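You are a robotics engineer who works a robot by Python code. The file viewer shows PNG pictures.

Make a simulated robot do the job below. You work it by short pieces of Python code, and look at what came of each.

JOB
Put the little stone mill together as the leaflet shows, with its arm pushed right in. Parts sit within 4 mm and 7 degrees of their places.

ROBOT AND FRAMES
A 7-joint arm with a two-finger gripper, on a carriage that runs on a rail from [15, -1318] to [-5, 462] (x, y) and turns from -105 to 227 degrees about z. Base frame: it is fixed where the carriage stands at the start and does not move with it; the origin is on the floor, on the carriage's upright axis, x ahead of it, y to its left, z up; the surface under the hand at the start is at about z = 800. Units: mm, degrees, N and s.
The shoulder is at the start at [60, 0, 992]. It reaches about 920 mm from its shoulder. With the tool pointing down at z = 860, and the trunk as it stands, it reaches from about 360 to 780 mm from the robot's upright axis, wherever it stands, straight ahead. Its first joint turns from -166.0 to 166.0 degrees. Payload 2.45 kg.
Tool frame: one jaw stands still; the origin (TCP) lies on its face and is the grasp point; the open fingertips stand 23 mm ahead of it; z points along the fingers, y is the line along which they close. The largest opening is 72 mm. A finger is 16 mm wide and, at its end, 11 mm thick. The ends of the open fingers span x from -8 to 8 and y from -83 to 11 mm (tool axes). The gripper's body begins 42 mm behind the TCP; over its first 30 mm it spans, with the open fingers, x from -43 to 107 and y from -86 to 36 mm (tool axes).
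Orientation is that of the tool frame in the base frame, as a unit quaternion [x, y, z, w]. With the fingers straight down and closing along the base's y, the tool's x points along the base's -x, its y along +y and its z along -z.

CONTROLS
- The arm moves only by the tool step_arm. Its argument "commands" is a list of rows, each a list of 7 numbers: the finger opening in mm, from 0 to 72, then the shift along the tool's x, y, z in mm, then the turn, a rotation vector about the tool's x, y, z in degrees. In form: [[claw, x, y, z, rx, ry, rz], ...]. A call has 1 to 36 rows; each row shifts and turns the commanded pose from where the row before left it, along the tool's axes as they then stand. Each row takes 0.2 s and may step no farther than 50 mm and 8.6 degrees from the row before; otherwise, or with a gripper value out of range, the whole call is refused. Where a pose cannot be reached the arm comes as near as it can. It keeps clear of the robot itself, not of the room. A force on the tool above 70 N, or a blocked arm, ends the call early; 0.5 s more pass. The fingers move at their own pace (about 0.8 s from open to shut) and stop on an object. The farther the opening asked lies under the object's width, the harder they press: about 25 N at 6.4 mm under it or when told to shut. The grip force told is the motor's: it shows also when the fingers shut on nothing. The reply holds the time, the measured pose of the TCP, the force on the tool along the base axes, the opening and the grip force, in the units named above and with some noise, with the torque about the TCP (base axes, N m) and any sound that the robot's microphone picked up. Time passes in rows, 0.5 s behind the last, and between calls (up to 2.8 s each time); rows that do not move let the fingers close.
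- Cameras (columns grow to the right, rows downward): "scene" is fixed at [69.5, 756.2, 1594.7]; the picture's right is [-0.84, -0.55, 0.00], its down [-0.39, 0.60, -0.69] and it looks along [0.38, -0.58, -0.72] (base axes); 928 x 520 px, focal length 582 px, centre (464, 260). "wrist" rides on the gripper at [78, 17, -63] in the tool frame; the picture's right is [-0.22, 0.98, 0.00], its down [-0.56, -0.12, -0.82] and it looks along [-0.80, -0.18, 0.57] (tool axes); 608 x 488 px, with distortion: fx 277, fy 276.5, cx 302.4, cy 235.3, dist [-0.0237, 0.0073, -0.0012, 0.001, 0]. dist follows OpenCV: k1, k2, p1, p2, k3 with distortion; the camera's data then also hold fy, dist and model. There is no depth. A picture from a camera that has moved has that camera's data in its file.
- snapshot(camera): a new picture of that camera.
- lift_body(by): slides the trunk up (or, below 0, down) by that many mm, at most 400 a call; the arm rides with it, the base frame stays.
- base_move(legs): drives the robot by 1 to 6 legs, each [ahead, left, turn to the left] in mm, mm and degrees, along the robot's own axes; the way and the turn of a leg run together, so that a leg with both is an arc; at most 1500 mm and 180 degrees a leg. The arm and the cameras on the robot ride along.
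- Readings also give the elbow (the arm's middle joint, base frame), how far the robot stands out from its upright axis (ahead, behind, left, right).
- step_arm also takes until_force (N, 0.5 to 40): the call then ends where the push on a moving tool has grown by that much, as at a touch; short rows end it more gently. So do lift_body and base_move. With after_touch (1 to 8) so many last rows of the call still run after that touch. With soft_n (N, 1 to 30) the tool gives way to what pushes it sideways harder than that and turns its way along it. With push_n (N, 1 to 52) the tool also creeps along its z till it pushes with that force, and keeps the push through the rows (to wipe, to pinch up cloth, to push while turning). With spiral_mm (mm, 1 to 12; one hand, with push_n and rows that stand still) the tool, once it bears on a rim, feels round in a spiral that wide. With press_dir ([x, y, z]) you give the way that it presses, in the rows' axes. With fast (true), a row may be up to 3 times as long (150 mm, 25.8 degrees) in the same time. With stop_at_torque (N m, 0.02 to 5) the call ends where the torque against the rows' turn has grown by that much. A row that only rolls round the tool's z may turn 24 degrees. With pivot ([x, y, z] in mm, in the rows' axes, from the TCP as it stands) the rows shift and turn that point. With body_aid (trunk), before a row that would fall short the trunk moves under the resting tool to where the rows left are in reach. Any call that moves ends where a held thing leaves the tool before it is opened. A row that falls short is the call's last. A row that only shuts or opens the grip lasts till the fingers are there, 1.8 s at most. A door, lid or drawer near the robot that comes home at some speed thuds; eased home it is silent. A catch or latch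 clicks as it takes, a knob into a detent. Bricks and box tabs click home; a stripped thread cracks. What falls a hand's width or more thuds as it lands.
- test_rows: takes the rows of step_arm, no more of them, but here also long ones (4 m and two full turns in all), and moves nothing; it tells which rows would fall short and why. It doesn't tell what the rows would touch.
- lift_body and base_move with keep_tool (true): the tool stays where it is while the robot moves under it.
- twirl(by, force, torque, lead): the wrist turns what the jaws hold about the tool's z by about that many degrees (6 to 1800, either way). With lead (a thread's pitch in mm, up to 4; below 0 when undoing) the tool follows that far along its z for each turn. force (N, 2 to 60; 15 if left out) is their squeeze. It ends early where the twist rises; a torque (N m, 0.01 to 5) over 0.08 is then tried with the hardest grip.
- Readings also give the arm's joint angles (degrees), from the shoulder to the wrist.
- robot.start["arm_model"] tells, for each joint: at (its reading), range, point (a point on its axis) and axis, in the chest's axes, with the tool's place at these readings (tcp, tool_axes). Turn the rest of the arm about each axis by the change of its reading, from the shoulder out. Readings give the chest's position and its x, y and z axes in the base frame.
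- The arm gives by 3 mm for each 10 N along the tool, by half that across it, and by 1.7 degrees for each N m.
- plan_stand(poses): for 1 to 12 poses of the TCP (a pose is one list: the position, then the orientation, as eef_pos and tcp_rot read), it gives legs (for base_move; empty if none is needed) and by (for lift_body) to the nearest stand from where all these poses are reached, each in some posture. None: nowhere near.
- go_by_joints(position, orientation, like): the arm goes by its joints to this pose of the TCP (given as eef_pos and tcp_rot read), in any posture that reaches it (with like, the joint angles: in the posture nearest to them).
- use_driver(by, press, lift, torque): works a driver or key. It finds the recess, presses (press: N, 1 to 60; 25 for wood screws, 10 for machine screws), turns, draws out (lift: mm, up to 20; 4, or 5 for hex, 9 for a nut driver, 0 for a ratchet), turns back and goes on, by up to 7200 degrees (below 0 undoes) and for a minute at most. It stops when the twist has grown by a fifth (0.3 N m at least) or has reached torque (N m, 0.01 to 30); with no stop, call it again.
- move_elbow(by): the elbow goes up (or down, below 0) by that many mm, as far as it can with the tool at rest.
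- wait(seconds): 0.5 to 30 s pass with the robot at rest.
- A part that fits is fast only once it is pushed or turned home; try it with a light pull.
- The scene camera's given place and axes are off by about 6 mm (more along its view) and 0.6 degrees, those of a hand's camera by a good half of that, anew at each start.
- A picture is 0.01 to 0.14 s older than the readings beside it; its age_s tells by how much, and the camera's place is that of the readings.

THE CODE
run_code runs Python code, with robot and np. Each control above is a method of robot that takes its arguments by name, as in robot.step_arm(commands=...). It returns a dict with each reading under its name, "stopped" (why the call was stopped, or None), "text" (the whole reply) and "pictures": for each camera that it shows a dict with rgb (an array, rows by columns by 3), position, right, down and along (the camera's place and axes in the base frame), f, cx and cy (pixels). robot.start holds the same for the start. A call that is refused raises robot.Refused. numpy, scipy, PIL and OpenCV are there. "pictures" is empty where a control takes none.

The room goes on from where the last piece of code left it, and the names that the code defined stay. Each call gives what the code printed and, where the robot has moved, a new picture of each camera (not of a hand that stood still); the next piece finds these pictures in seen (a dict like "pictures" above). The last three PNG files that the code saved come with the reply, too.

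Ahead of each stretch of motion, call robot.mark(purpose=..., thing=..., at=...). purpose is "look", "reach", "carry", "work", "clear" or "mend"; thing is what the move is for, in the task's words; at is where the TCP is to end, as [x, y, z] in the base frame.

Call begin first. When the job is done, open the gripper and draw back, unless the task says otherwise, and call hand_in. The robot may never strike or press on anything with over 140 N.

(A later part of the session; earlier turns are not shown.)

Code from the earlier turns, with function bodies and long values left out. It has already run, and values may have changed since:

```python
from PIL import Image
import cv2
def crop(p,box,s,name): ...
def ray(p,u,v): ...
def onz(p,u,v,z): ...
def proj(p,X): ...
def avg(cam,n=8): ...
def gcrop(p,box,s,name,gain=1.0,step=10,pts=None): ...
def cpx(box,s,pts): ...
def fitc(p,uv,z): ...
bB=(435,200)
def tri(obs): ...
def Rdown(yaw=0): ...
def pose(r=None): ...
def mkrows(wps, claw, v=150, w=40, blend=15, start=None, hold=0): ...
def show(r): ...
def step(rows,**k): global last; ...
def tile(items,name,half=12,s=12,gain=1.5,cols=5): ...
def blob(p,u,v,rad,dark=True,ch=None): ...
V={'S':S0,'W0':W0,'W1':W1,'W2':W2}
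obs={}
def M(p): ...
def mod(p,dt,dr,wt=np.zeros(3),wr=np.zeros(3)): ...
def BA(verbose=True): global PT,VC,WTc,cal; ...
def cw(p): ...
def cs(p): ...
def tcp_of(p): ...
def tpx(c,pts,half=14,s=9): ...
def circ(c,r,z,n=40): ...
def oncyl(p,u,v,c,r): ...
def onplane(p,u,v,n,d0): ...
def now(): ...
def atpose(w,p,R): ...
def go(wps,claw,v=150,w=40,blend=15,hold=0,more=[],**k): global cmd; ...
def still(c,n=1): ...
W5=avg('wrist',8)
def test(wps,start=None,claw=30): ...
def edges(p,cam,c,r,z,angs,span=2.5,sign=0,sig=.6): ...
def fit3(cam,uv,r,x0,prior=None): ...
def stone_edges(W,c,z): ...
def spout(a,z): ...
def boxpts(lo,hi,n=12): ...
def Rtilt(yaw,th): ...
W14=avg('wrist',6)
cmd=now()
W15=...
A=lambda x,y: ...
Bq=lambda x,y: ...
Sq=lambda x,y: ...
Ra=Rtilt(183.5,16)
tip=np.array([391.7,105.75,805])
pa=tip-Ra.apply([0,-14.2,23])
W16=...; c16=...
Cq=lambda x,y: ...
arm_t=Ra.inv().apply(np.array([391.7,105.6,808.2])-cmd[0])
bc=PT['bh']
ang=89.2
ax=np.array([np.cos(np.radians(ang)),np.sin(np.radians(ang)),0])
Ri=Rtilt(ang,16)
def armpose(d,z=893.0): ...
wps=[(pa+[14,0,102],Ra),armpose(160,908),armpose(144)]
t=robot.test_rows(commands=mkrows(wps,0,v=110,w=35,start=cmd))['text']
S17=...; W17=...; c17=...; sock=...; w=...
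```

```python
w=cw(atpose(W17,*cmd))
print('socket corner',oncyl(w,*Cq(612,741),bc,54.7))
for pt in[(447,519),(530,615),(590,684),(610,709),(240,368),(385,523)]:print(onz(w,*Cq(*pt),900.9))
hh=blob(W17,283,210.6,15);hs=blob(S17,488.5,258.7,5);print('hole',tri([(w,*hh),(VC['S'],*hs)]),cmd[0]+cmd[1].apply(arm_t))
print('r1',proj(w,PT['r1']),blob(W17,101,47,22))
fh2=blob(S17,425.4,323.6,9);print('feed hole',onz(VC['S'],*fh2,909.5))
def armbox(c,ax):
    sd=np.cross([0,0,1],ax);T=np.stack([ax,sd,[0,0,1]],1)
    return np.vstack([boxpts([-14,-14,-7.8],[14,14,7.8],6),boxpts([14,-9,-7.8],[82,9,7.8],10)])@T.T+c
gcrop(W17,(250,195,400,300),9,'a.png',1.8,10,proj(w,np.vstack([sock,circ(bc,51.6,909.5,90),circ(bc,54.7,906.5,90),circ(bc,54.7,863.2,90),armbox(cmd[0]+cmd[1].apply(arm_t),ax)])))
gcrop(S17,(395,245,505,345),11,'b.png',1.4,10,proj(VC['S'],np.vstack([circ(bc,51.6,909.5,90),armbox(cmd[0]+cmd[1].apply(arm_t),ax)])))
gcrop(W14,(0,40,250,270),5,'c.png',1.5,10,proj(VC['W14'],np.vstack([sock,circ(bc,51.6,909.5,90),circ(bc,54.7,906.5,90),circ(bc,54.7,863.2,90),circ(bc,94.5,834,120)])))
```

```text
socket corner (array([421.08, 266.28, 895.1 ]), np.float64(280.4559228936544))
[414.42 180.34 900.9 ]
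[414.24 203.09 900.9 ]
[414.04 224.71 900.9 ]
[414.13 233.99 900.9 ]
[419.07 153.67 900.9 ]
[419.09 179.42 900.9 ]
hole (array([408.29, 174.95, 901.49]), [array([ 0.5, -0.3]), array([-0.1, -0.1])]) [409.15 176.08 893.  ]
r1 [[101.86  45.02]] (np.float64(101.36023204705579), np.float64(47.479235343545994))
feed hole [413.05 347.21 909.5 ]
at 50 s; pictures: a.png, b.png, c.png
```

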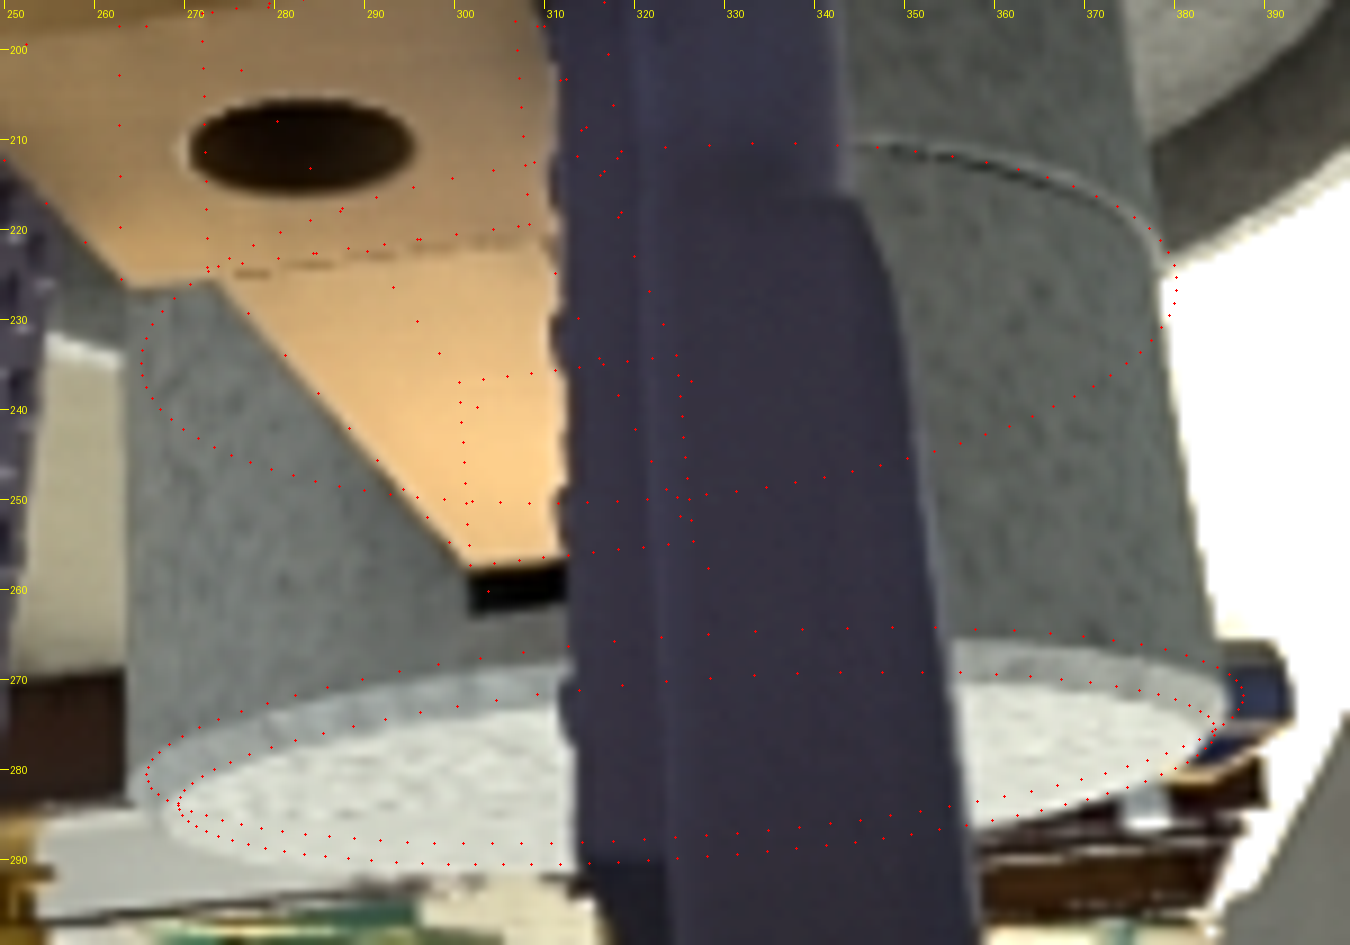

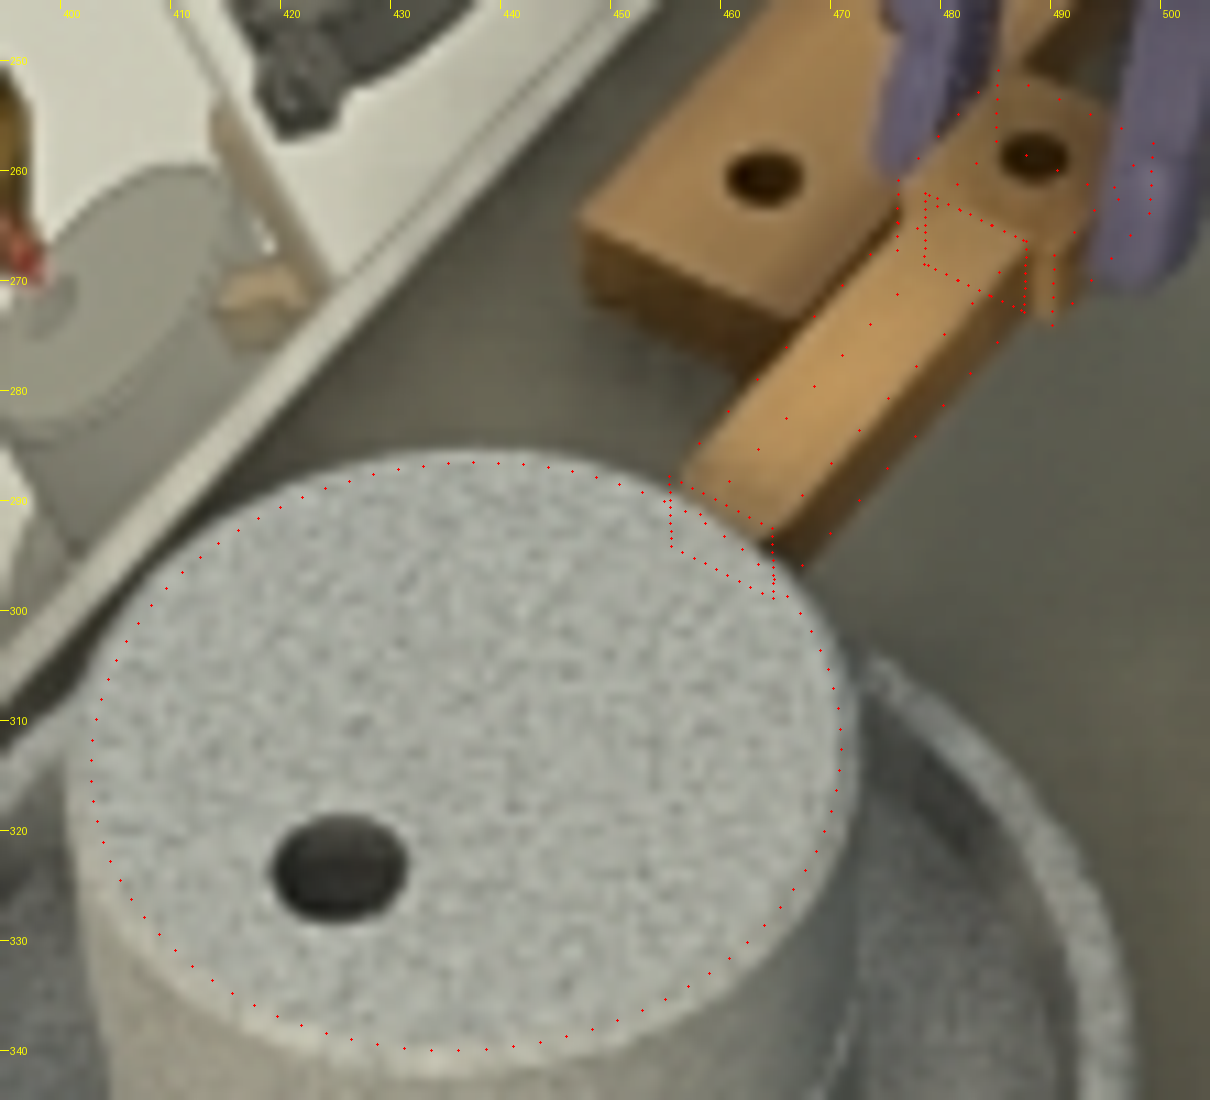

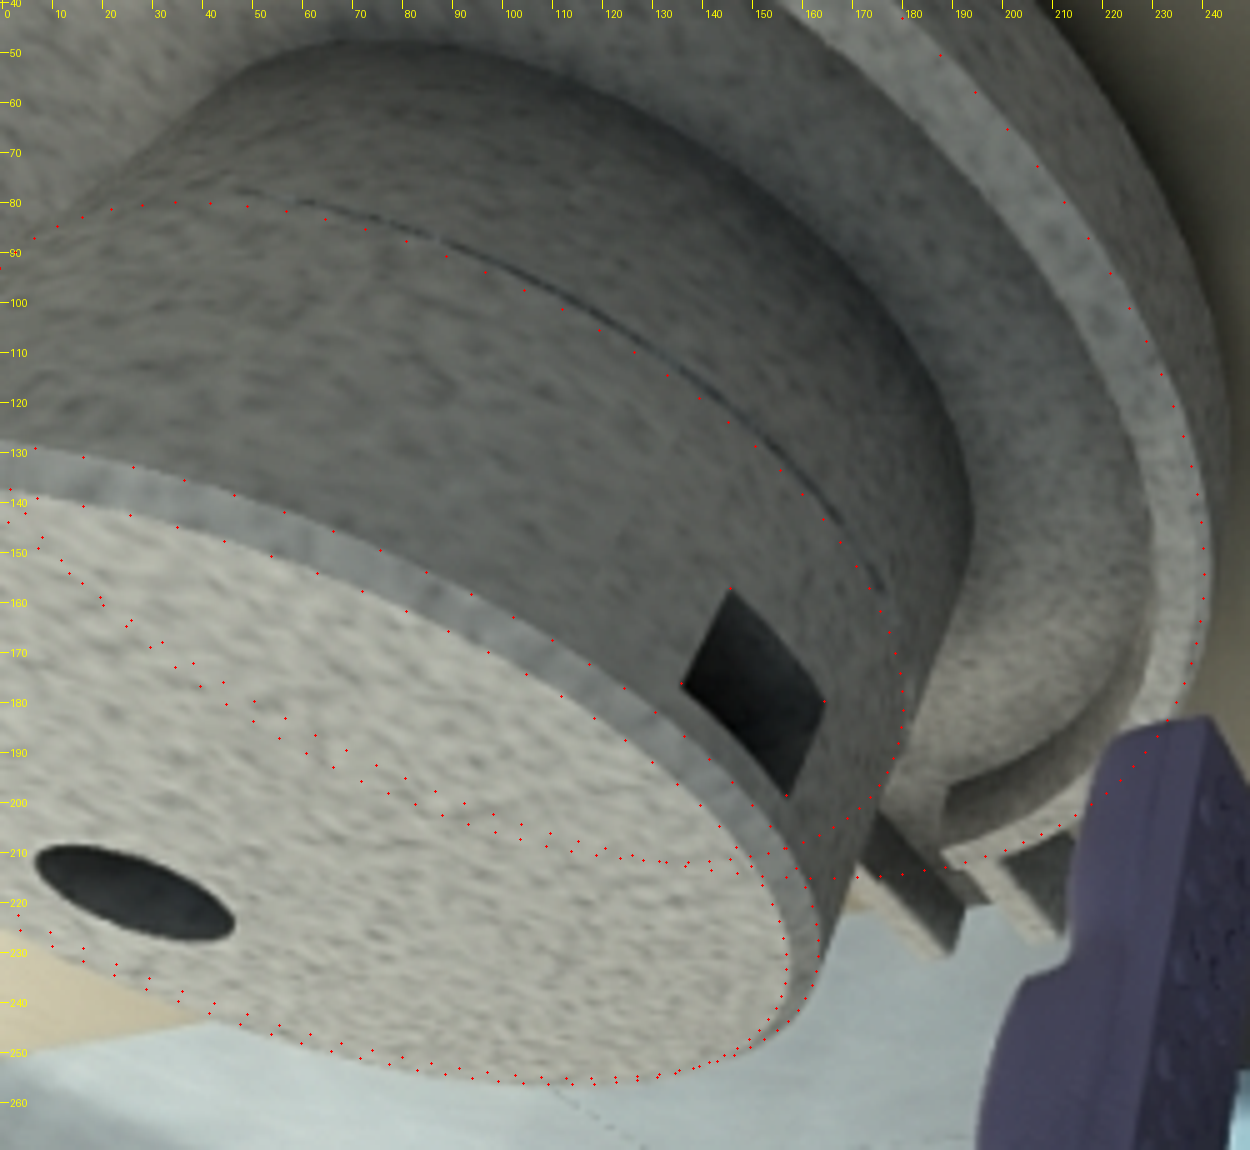

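```python
def rectify(img,cam,u0,u1,v0,v1,s=8):
    o=PT['l1'];eu=PT['l2']-o;eu/=np.linalg.norm(eu);ev=PT['l4']-o;ev-=eu*(ev@eu);ev/=np.linalg.norm(ev)
    U,Vv=np.meshgrid(np.arange(u0,u1,1/s),np.arange(v1,v0,-1/s));X=o+U.reshape(-1,1)*eu+Vv.reshape(-1,1)*ev
    uv=proj(cam,X).reshape(*U.shape,2).astype(np.float32)
    return cv2.remap(img['rgb'],uv[...,0],uv[...,1],cv2.INTER_CUBIC)
gcrop(rectify(W5,VC['W5'],305,420,10,130),(0,0,920,960),1,'c.png',1.8,50)
print(oncyl(w,301.5,263,bc,54.7))
off=np.array([1.3,0,1.3])
def ap(d): p,R=armpose(d);return(p+off,R)
robot.mark(purpose='work',thing="push the mill's arm into the socket",at=[float(x) for x in ap(106)[0]])
go([ap(140),ap(100)],0,v=14,blend=1,until_force=10)
W18=avg('wrist',6);S18=avg('scene',6)
print('d',(bc-cmd[0]-cmd[1].apply(arm_t))@ax)
gcrop(W18,(200,140,400,315),6,'a.png',1.8,10)
```

```text
(array([421.54, 266.36, 902.81]), np.float64(280.94564750580287))
pos [397.  209.4 912.4] ypr [ 89.05 -16.01   0.38] F [-0.1, -2.1, 0.0] M [-0.05, 0.05, -0.03] open 27.2 grip 24.4 stop stopped in row 18: the force on the tool changed by as much as was asked; the commanded pose now lies on the row's line, as far along as the tool got
  joints [35.0, 24.9, 45.6, 136.1, -11.4, 27.5, -84.2] ["joints allow a turn about the tool's z of: [360.0, -140.0]", "stopped in row 18: the force on the tool changed by as much as was asked; the commanded pose now lies on the row's line, as far along as the tool got"]
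d 105.09659554150925
at 54 s; pictures: scene, wrist, c.png, a.png
```

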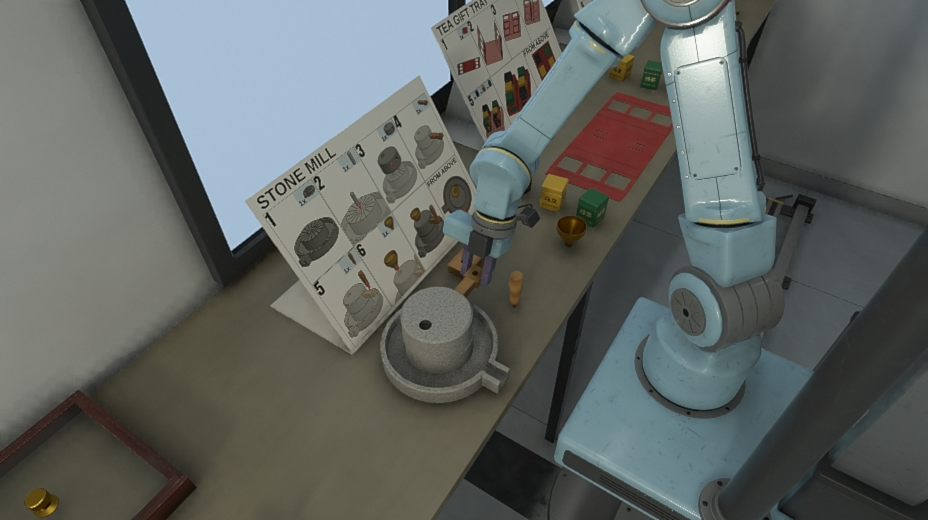

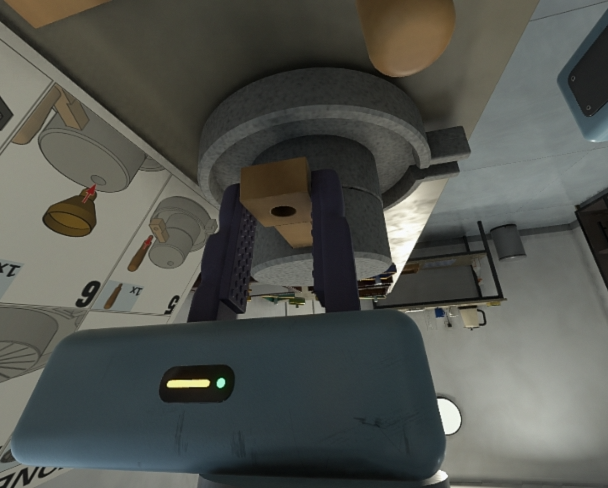

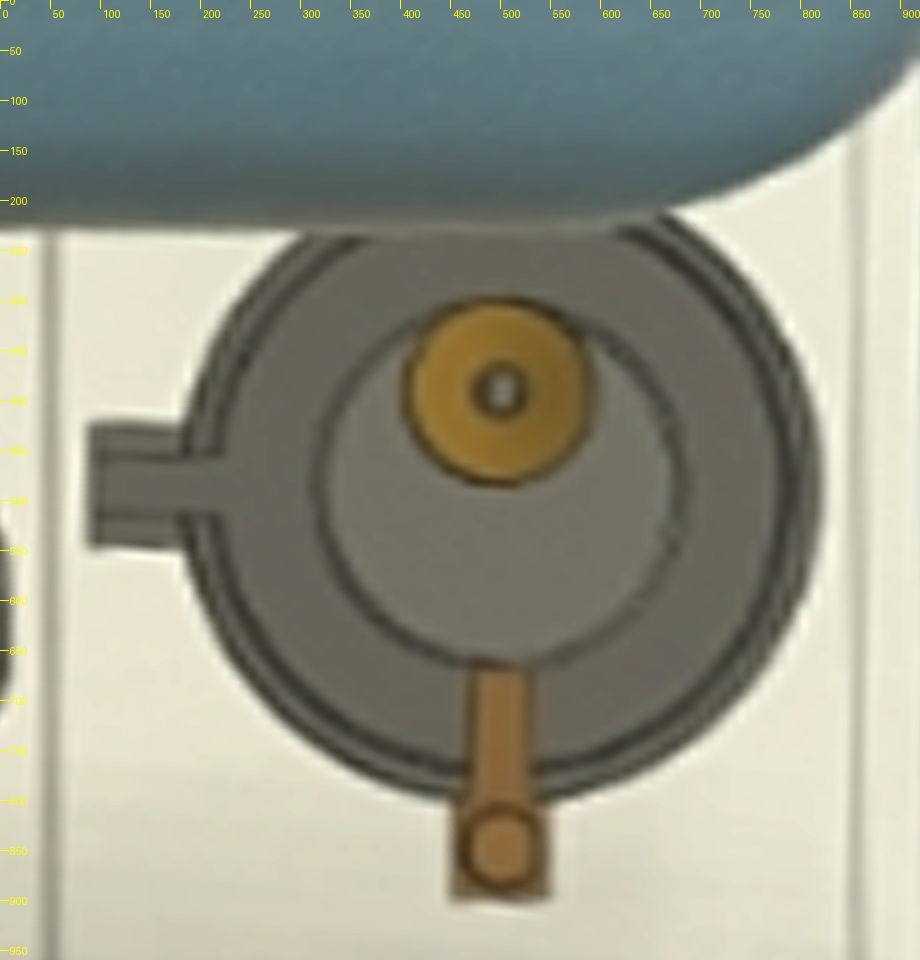

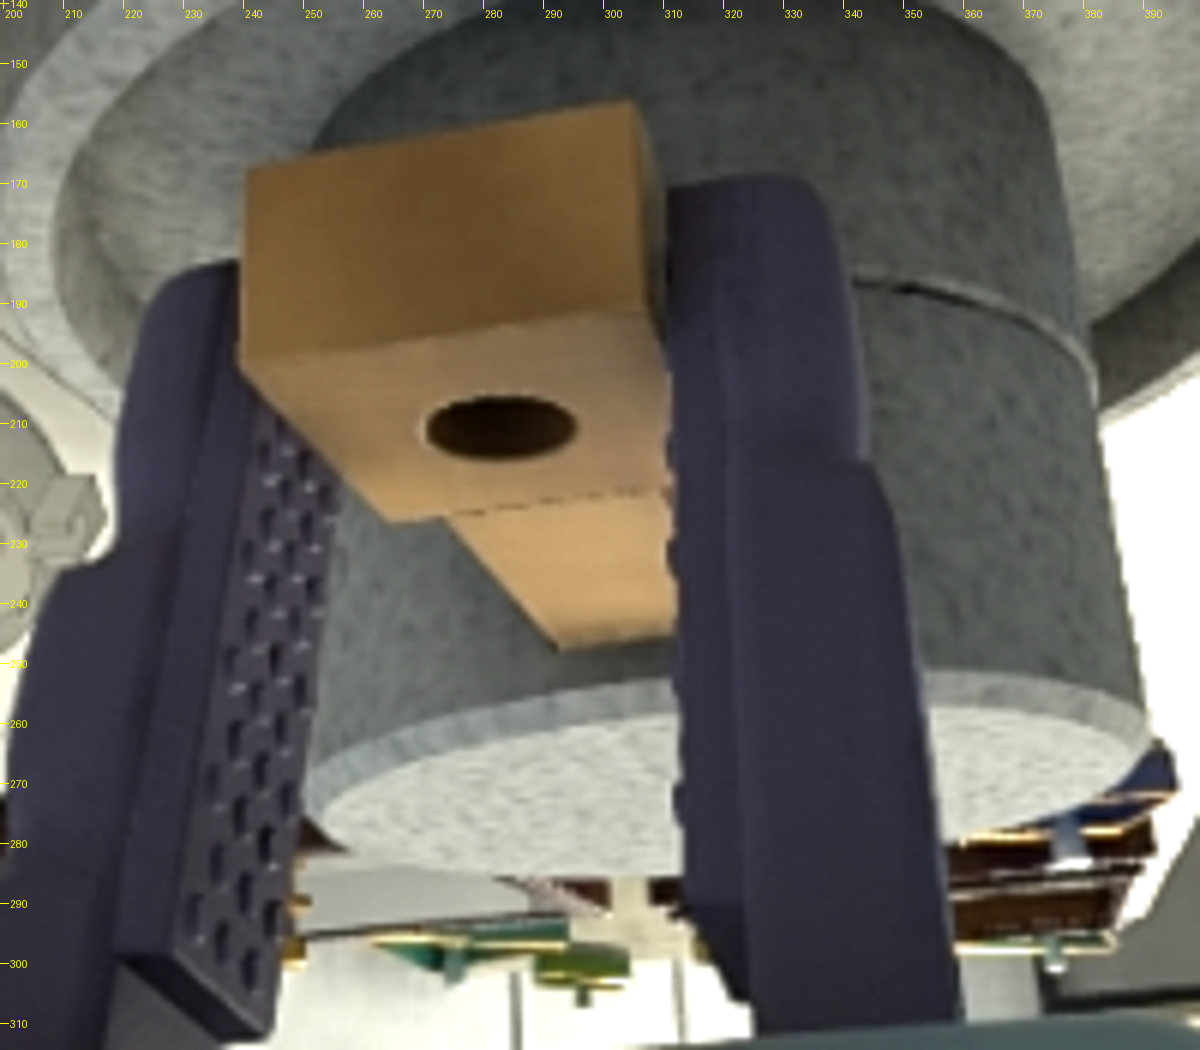

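```python
def mouth(uv):
    w=cw(atpose(W18,*armpose(144)));c=armpose(144)[0]+Ri.apply(arm_t);sd=np.cross([0,0,1],ax)
    return (onz(w,*uv,901.1)-c)@ax,(onplane(w,*uv,sd,sd@c-8.8)-c)@ax
print('mouth from hole centre',mouth((292.3,247.5)),'shoulder',mouth((274,225)))
cmd=ap(105.3)
go([ap(101.5)],0,v=4,until_force=16)
W19=avg('wrist',6);S19=avg('scene',6)
print('d',(bc-cmd[0]-cmd[1].apply(arm_t))@ax)
def shift(A,B,box):
    a=A['rgb'][box[1]:box[3],box[0]:box[2]].mean(2).astype(np.float32);b=B['rgb'][box[1]:box[3],box[0]:box[2]].mean(2).astype(np.float32)
    return cv2.findTransformECC(a,b,np.eye(2,3,dtype=np.float32),cv2.MOTION_TRANSLATION)[1][:,2]
for S in(S18,S19):print('base',shift(S17,S,(475,355,515,400)),'stone',shift(S17,S,(410,312,440,336)))
gcrop(W19,(250,200,330,275),12,'a.png',1.8,5)
```

```text
mouth from hole centre (np.float64(54.79145189217585), np.float64(53.043858166199755)) shoulder (np.float64(14.452928563095204), np.float64(15.656656723809832))
pos [396.9 209.8 912.9] ypr [ 88.91 -15.52   0.23] F [-1.1, -10.5, -0.4] M [-0.18, 0.02, -0.03] open 27.2 grip 24.7 stop None
  joints [34.3, 24.7, 45.3, 136.1, -11.5, 27.6, -83.7] ["joints allow a turn about the tool's z of: [360.0, -140.0]"]
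  meas-cmd [-0.   -2.62 -0.31] [-0.47  0.23 -0.23]
d 101.48184916555913
base [0.01 0.06] stone [-0.52  0.81]
base [0.01 0.06] stone [-0.54  0.96]
at 55 s; pictures: scene, wrist, a.png
```

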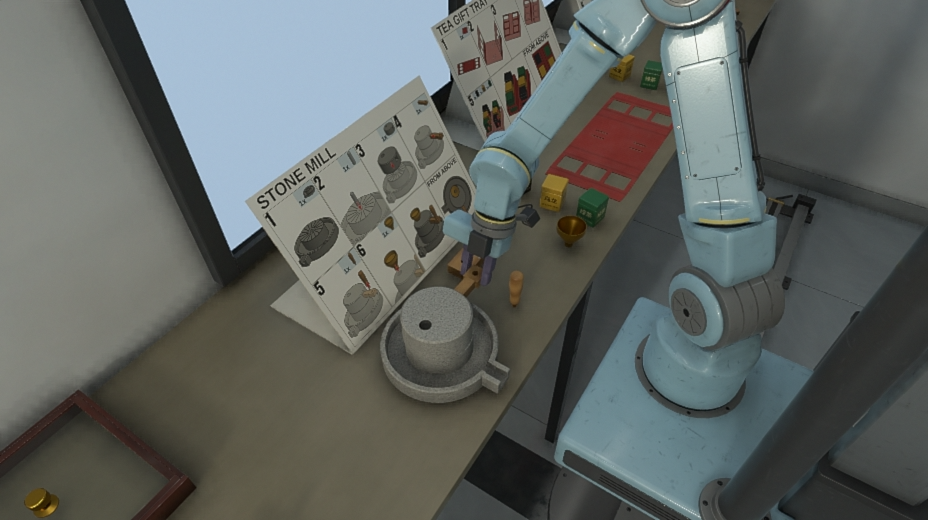

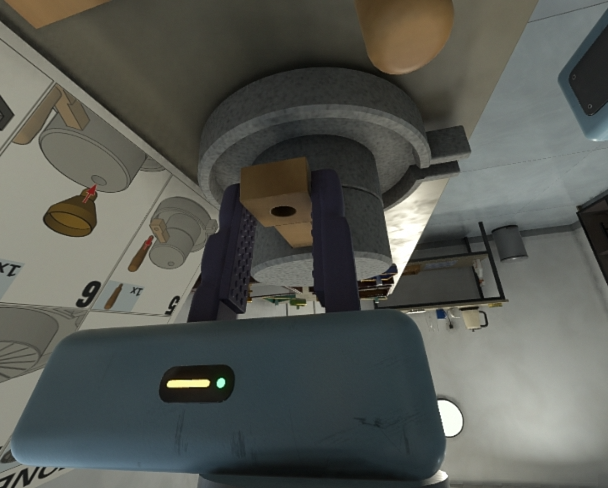

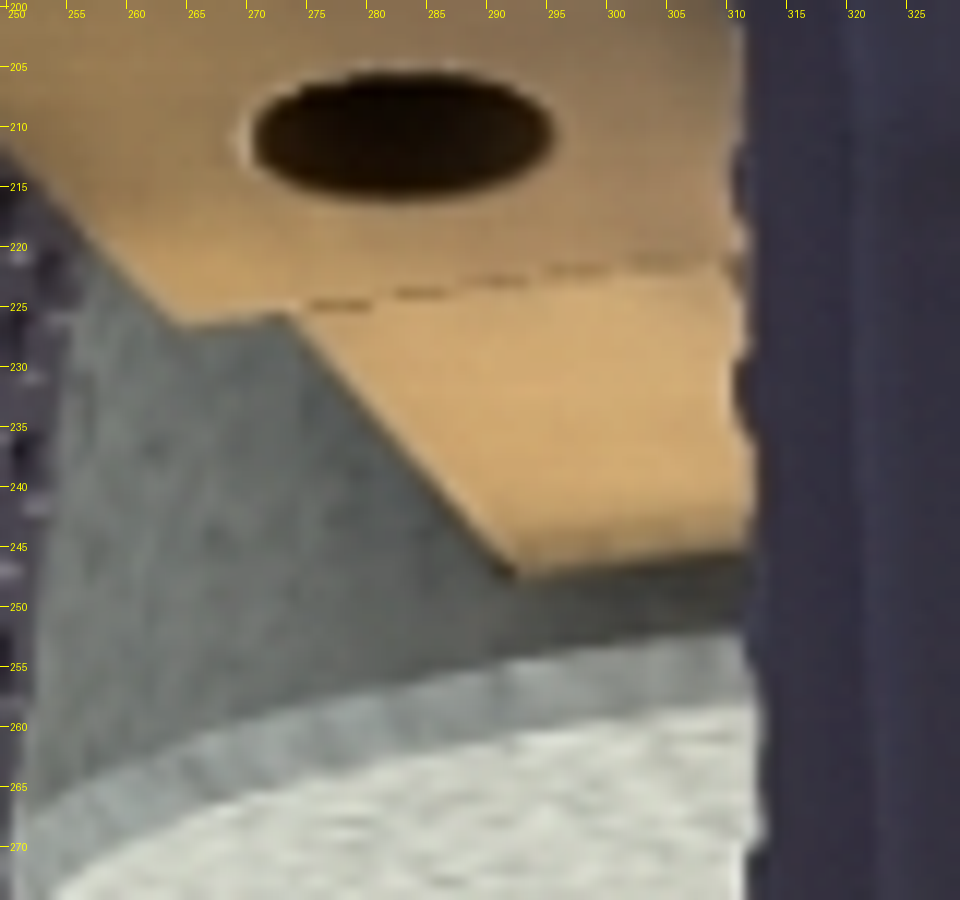

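```python
go([ap(106.5)],0,v=8,hold=3)
W20=avg('wrist',6);S20=avg('scene',8)
print('stone',shift(S17,S20,(410,312,440,336)))
print('mouth',shift(W19,W20,(275,250,308,280)),shift(W19,W18,(275,250,308,280)))
et=edges(S20,VC['S'],bc,54.7,906.5,np.r_[np.arange(-70,25,5),np.arange(205,240,5)],span=3);print(fitc(VC['S'],et,906.5))
gcrop(S20,(385,255,505,385),9,'b.png',1.4,10,proj(VC['S'],np.vstack([circ(bc,51.6,909.5,60),circ(bc,54.7,863.2,60)])))
```

```text
pos [397.4 209.4 912.7] ypr [ 89.23 -15.93   0.27] F [-0.3, -0.7, -0.5] M [-0.01, 0.0, 0.01] open 27.2 grip 25.4 stop None
  joints [35.1, 25.0, 45.8, 136.0, -11.4, 27.6, -84.4] ['mean force: [0.19, -0.18, -0.26]', "joints allow a turn about the tool's z of: [360.0, -140.0]"]
  meas-cmd [ 0.57  1.97 -0.51] [-0.07  0.26  0.1 ]
stone [-0.49  0.93]
mouth [ 0.52 -0.56] [0.04 0.18]
(array([412.16, 321.07,  55.09]), np.float64(0.23209724846391175))
at 57 s; pictures: scene, wrist, b.png
```

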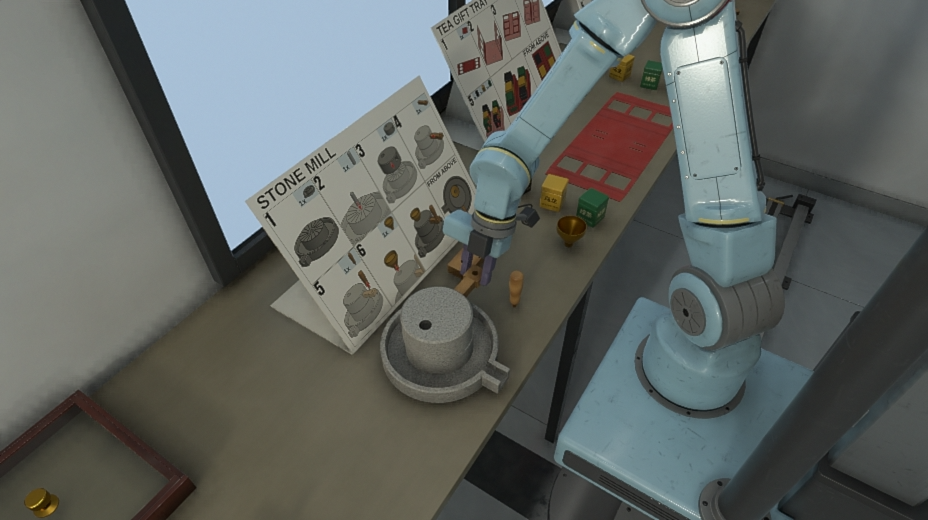

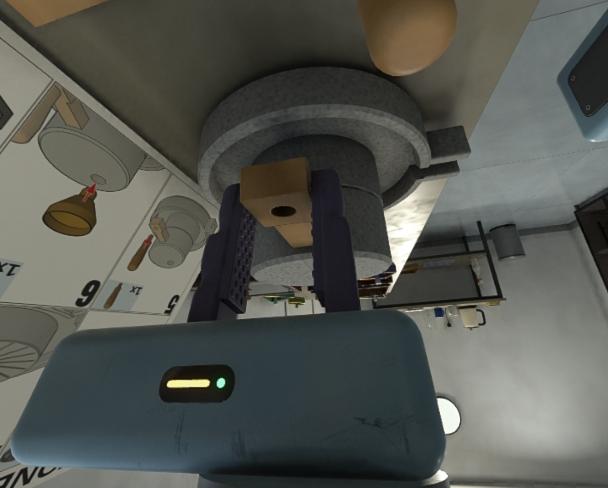

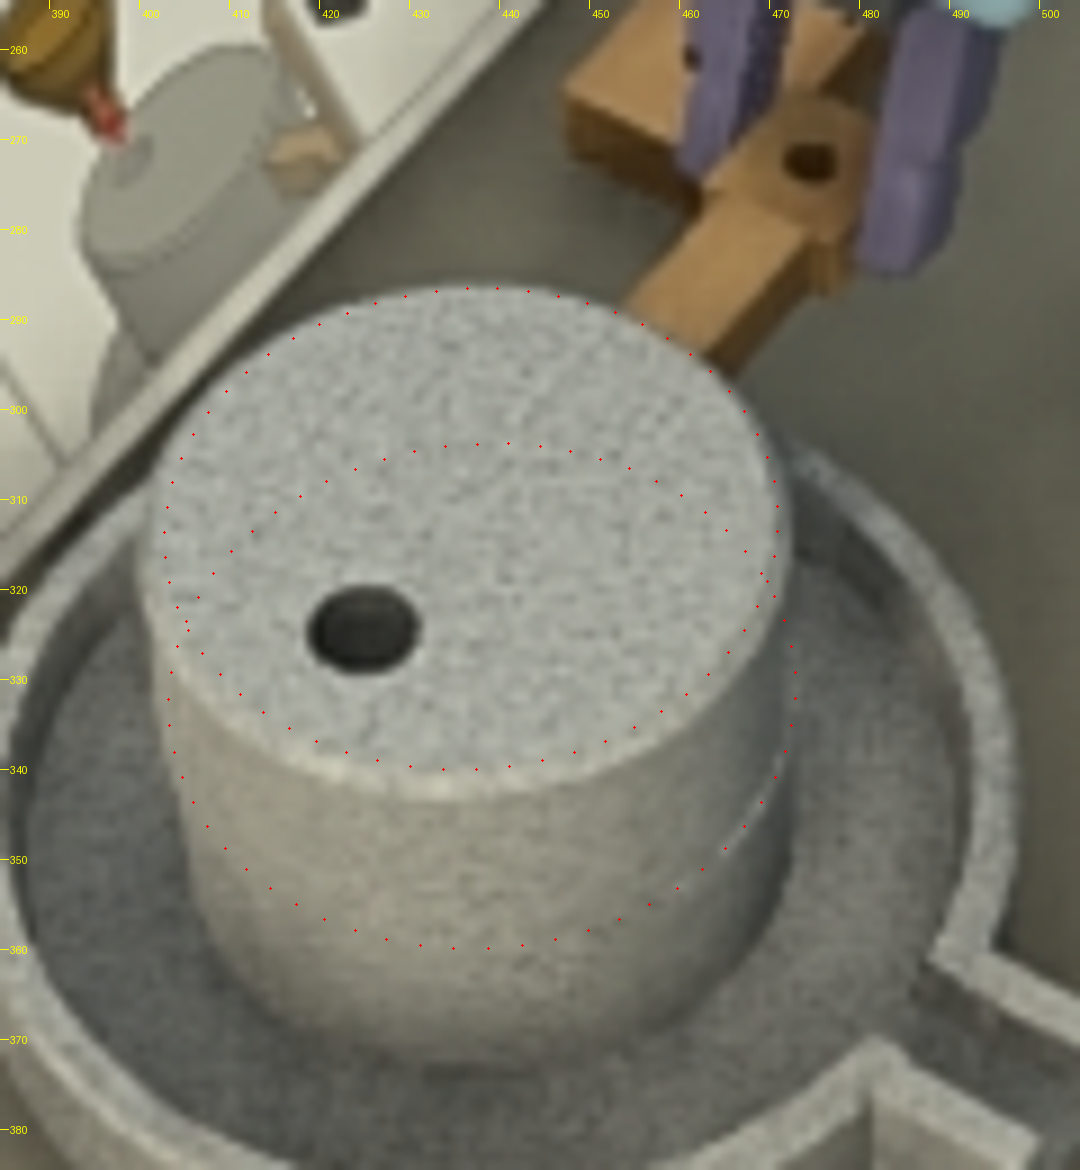

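```python
for S in(S19,S20):print('head',shift(S18,S,(466,265,490,286)),'stone',shift(S18,S,(410,312,440,336)))
print('px per mm y',proj(VC['S'],[410,215,902])-proj(VC['S'],[410,214,902]),'z',proj(VC['S'],[410,214,903])-proj(VC['S'],[410,214,902]),'x',proj(VC['S'],[411,214,902])-proj(VC['S'],[410,214,902]))
for W in(W19,W20):print('handle',shift(W18,W,(370,40,450,66)),'far',shift(W18,W,(430,290,500,335)),'arm',shift(W18,W,(262,198,302,222)),'stone',shift(W18,W,(275,250,308,280)))
hs=blob(S20,474.5,272.5,5);print(onz(VC['S'],*hs,902.3))
```

```text
head [-0.12  0.05] stone [-0.03  0.13]
head [-0.22 -0.09] stone [0.06 0.09]
px per mm y [[-0.33  0.38]] z [[ 0.   -0.42]] x [[-0.52 -0.25]]
handle [-1.46 -2.65] far [1.64 1.24] arm [-0.   -0.01] stone [-0.02 -0.53]
handle [ 0.45 -0.71] far [-0.54 -0.21] arm [-0.02 -0.03] stone [ 0.69 -0.65]
[410.29 214.58 902.3 ]
at 57 s; pictures: none, as the robot has not moved
```

```python
go([ap(108.2)],0,v=6,hold=3)
W21=avg('wrist',6);S21=avg('scene',8)
print('head',shift(S20,S21,(466,265,490,286)),'stone',shift(S20,S21,(410,312,440,336)))
```

```text
pos [397.5 206.4 912.5] ypr [ 89.23 -15.93   0.27] F [1.1, 0.1, 0.3] M [-0.01, -0.02, 0.02] open 27.2 grip 25.3 stop None
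  joints [35.5, 25.0, 45.8, 136.0, -11.5, 27.7, -84.7] ['mean force: [-0.01, -0.22, -0.01]', "joints allow a turn about the tool's z of: [360.0, -140.0]"]
  meas-cmd [ 0.69  0.67 -0.71] [-0.07  0.26  0.1 ]
head [ 0.56 -0.78] stone [0.03 0.  ]
at 59 s; pictures: scene, wrist
```

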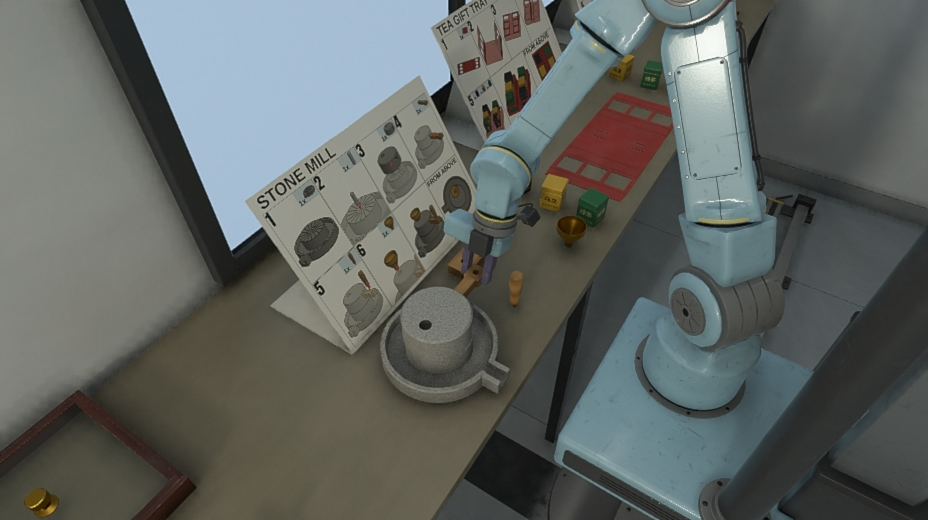

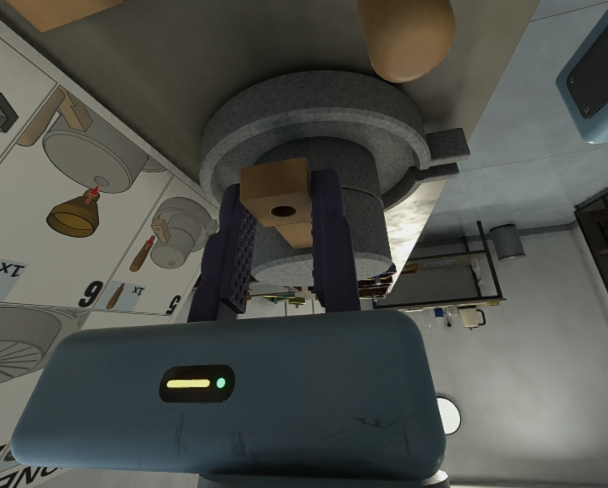

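```python
go([ap(97)],0,v=9,hold=2)
W22=avg('wrist',6);S22=avg('scene',8)
print('head',shift(S20,S22,(466,265,490,286)),'stone',shift(S20,S22,(410,312,440,336)),'base',shift(S17,S22,(475,355,515,400)))
print('arm',shift(W18,W22,(262,198,302,222)),'stone',shift(W18,W22,(275,250,308,280)))
gcrop(W22,(250,200,330,275),12,'a.png',1.8,5)
```

```text
pos [397.9 211.  912.8] ypr [ 88.74 -15.36   0.25] F [-1.9, -19.2, 0.2] M [-0.34, 0.04, -0.1] open 27.2 grip 24.3 stop None
  joints [33.5, 24.6, 44.9, 135.9, -11.7, 27.7, -82.9] ['mean force: [-2.17, -18.74, 0.47]', "joints allow a turn about the tool's z of: [360.0, -140.0]"]
  meas-cmd [ 0.93 -5.92 -0.41] [-0.63  0.25 -0.39]
head [-0.94  0.38] stone [-0.74  0.89] base [-0.52  0.58]
arm [-0.27 -0.43] stone [ 1.03 -0.55]
at 61 s; pictures: scene, wrist, a.png
```

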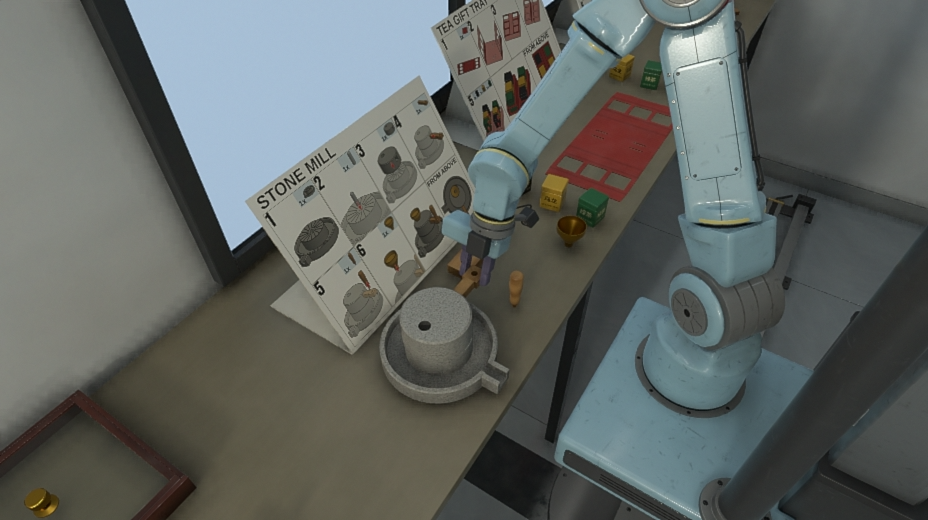

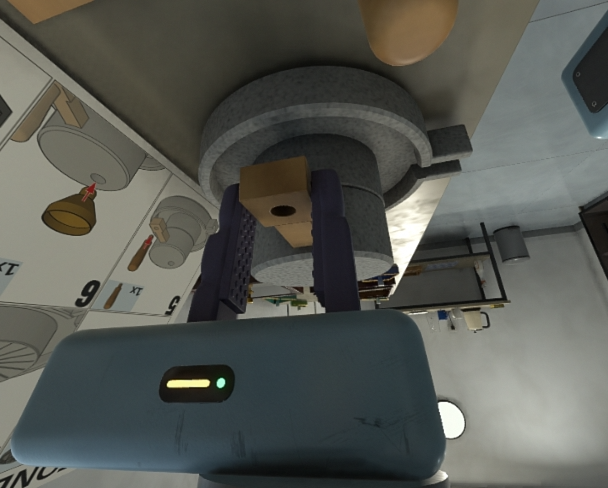

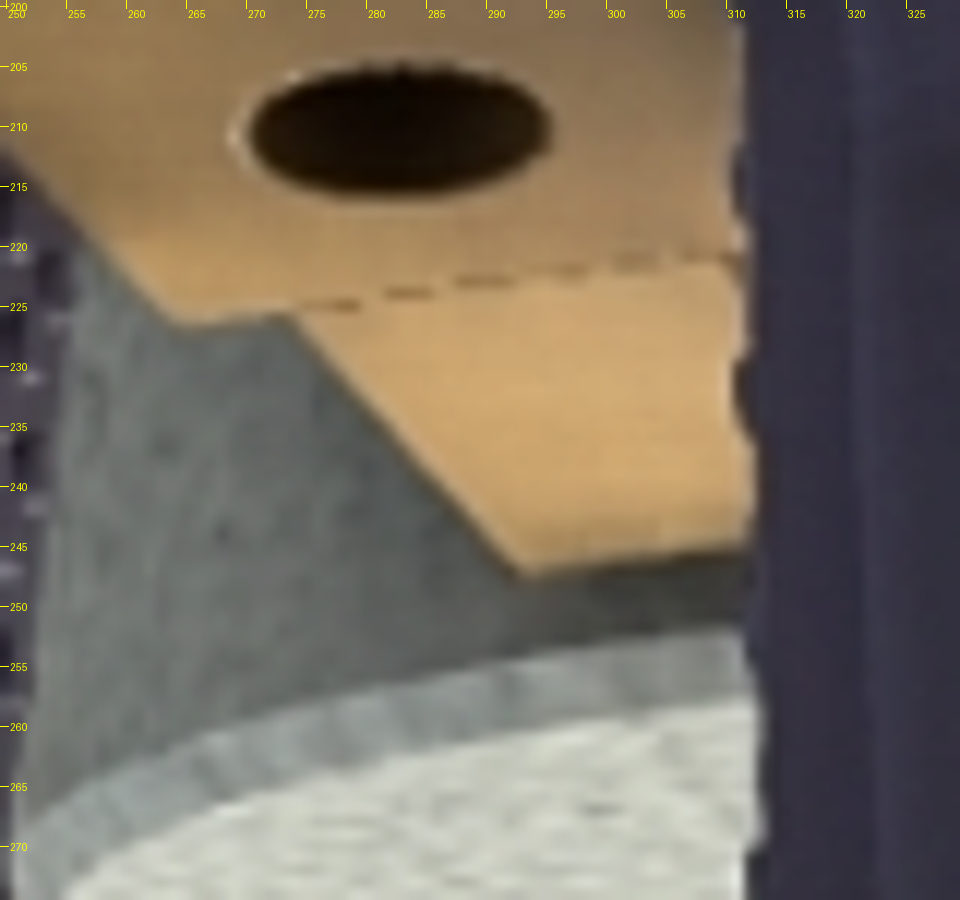

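```python
go([ap(103.6)],0,v=15)
robot.mark(purpose='clear',thing="mill's arm",at=[394,204,945])
step(still(33)+still(42))
W23=avg('wrist',6);S23=avg('scene',8)
print('head',shift(S22,S23,(469,268,481,284)),'stone',shift(S22,S23,(410,312,440,336)))
# handle silhouette from earlier pictures
V['W17']=atpose(W17,*c17);V['W16']=atpose(W16,*c16);V.pop('W13',None)
obs['r1']['W17']=(101.2,47.9)
for n,uv in dict(a1=Cq(240,428),a2=Cq(643,366),a4=Cq(390,582),ah=Cq(499,488),b1=Cq(246,230)).items(): obs[n]['W16']=uv
obs['sk']={'W17':(301.5,263),'W14':(135.7,176.6)}
BA()
def prof(c,pr,n=36): return np.vstack([circ(c,r,z,n) for r,z in pr])
hp=[(4.5,801),(10,815),(12.5,862),(9,880)];hc=[360,164]
def multi(items,name,H=900):
    ims=[]
    for img,cam,box,X in items:
        gcrop(img,box,H/(box[3]-box[1]),'t.jpg',1.7,10,proj(cam,X));ims.append(Image.open('t.jpg').copy())
    out=Image.new('RGB',(sum(i.width for i in ims),H));x=0
    for i in ims: out.paste(i,(x,0));x+=i.width
    out.save(name)
X=prof(hc,hp)
multi([(W17,VC['W17'],(340,0,430,165),X),(W15,VC['W15'],(185,155,235,295),X),(S17,VC['S'],(502,265,528,312),X),(W14,VC['W14'],(310,115,355,210),X)],'a.png',800)
```

```text
pos [397.4 210.5 912.5] ypr [ 88.9  -15.85   0.23] F [0.9, -2.2, 1.2] M [0.03, -0.05, -0.09] open 27.2 grip 25.0 stop None
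  joints [34.5, 24.8, 45.6, 136.1, -11.4, 27.4, -83.7] ["joints allow a turn about the tool's z of: [360.0, -140.0]"]
  meas-cmd [ 0.53  0.17 -0.71] [-0.15  0.23 -0.23]
pos [396.9 210.7 912.4] ypr [ 88.97 -15.94   0.31] F [0.4, -0.7, 0.3] M [0.0, -0.02, -0.06] open 42.5 grip 0.1 stop None
  joints [34.7, 24.9, 45.7, 136.1, -11.3, 27.4, -83.8] ['mean force: [-0.03, -0.55, 0.11]', "joints allow a turn about the tool's z of: [360.0, -140.0]"]
head [0.69 1.02] stone [ 0.24 -0.15]
cost 30.78427023842396 cal [-0.07 -2.34 -4.56 -0.   -0.45  0.16 -3.77 -1.26 -8.49  0.11 -0.07 -0.19
 -0.44  0.72 -0.05] sd [2.47 2.38 1.28 0.13 0.14 0.13 0.24 0.45 0.43 0.09 0.08 0.07 0.12 0.14
 0.48]
W0 [-0.11  0.07  0.08  0.    0.02  0.02]
W1 [ 0.11  0.03  0.05 -0.04 -0.02 -0.04]
W2 [-0.41  0.71  0.33  0.01 -0.02 -0.1 ]
W3 [ 0.52 -0.53  0.19 -0.07 -0.03  0.04]
W5 [ 0.19 -0.16 -0.37  0.03  0.01  0.12]
W7 [-0.16 -0.08 -0.03 -0.01  0.01  0.01]
W14 [ 0.08 -0.15  0.18 -0.02 -0.01  0.01]
W15 [-0.01  0.05 -0.16  0.   -0.02 -0.  ]
W17 [-0.3  -0.07 -0.4  -0.03  0.05  0.  ]
W16 [ 0.1   0.24  0.05  0.01  0.   -0.02]
pin [389.88 488.95 842.96] [0.74 0.39 1.09] {'S': 0.2, 'W2': 0.3, 'W3': 0.2}
bh [411.16 320.06 863.6 ] [0.37 0.36 0.64] {'S': 0.2, 'W2': 0.2, 'W3': 0.2, 'W5': 0.1}
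fh [548.48 546.81 848.6 ] [0.41 0.41 0.67] {'S': 0.1, 'W2': 0.1, 'W1': 0.2, 'W3': 0.0, 'W7': 0.0}
r1 [482.77 137.55 821.97] [0.37 0.32 0.57] {'S': 0.0, 'W1': 0.2, 'W2': 0.2, 'W5': 0.2, 'W17': 0.1}
r2 [483.08  90.34 821.96] [0.47 0.48 0.6 ] {'S': 0.1, 'W1': 0.0, 'W5': 0.1}
r3 [483.45  32.18 821.99] [0.52 0.58 0.6 ] {'S': 0.3, 'W1': 0.2, 'W5': 0.2}
l1 [528.93 400.29 806.4 ] [0.43 0.35 0.68] {'S': 0.3, 'W1': 0.2, 'W2': 0.3, 'W5': 0.2}
l2 [532.29 -20.3  806.56] [0.59 0.66 0.7 ] {'S': 0.1, 'W1': 0.3, 'W0': 0.1, 'W5': 0.2}
l3 [ 681.61  -18.71 1065.69] [1.25 0.68 0.87] {'S': 0.1, 'W0': 0.1}
l4 [ 678.35  401.63 1065.91] [0.95 0.58 0.85] {'S': 0.2, 'W1': 0.3}
a1 [405.46 120.5  816.07] [0.31 0.28 0.55] {'W14': 0.1, 'W15': 0.0, 'S': 0.3, 'W5': 0.0, 'W16': 0.1}
a2 [407.42  92.9  816.28] [0.34 0.31 0.55] {'W14': 0.1, 'W15': 0.1, 'S': 0.6, 'W5': 0.1, 'W16': 0.0}
a3 [378.54  90.94 816.84] [0.55 0.34 0.68] {'W14': 0.1, 'W15': 0.1}
a4 [375.72 118.66 816.25] [0.46 0.31 0.61] {'W14': 0.1, 'W15': 0.1, 'W16': 0.1}
ah [391.9  105.64 816.4 ] [0.43 0.3  0.59] {'W14': 0.1, 'W15': 0.1, 'W16': 0.2}
b1 [405.51 120.38 800.69] [0.32 0.29 0.57] {'W14': 0.5, 'W15': 0.1, 'W5': 0.3, 'W16': 0.1}
b2 [407.05  92.68 800.27] [0.47 0.33 0.71] {'W14': 0.2, 'W15': 0.1}
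sk [420.76 264.43 902.9 ] [0.38 0.64 0.63] {'W17': 0.0, 'W14': 0.0}
at 63 s; pictures: scene, wrist, a.png
```

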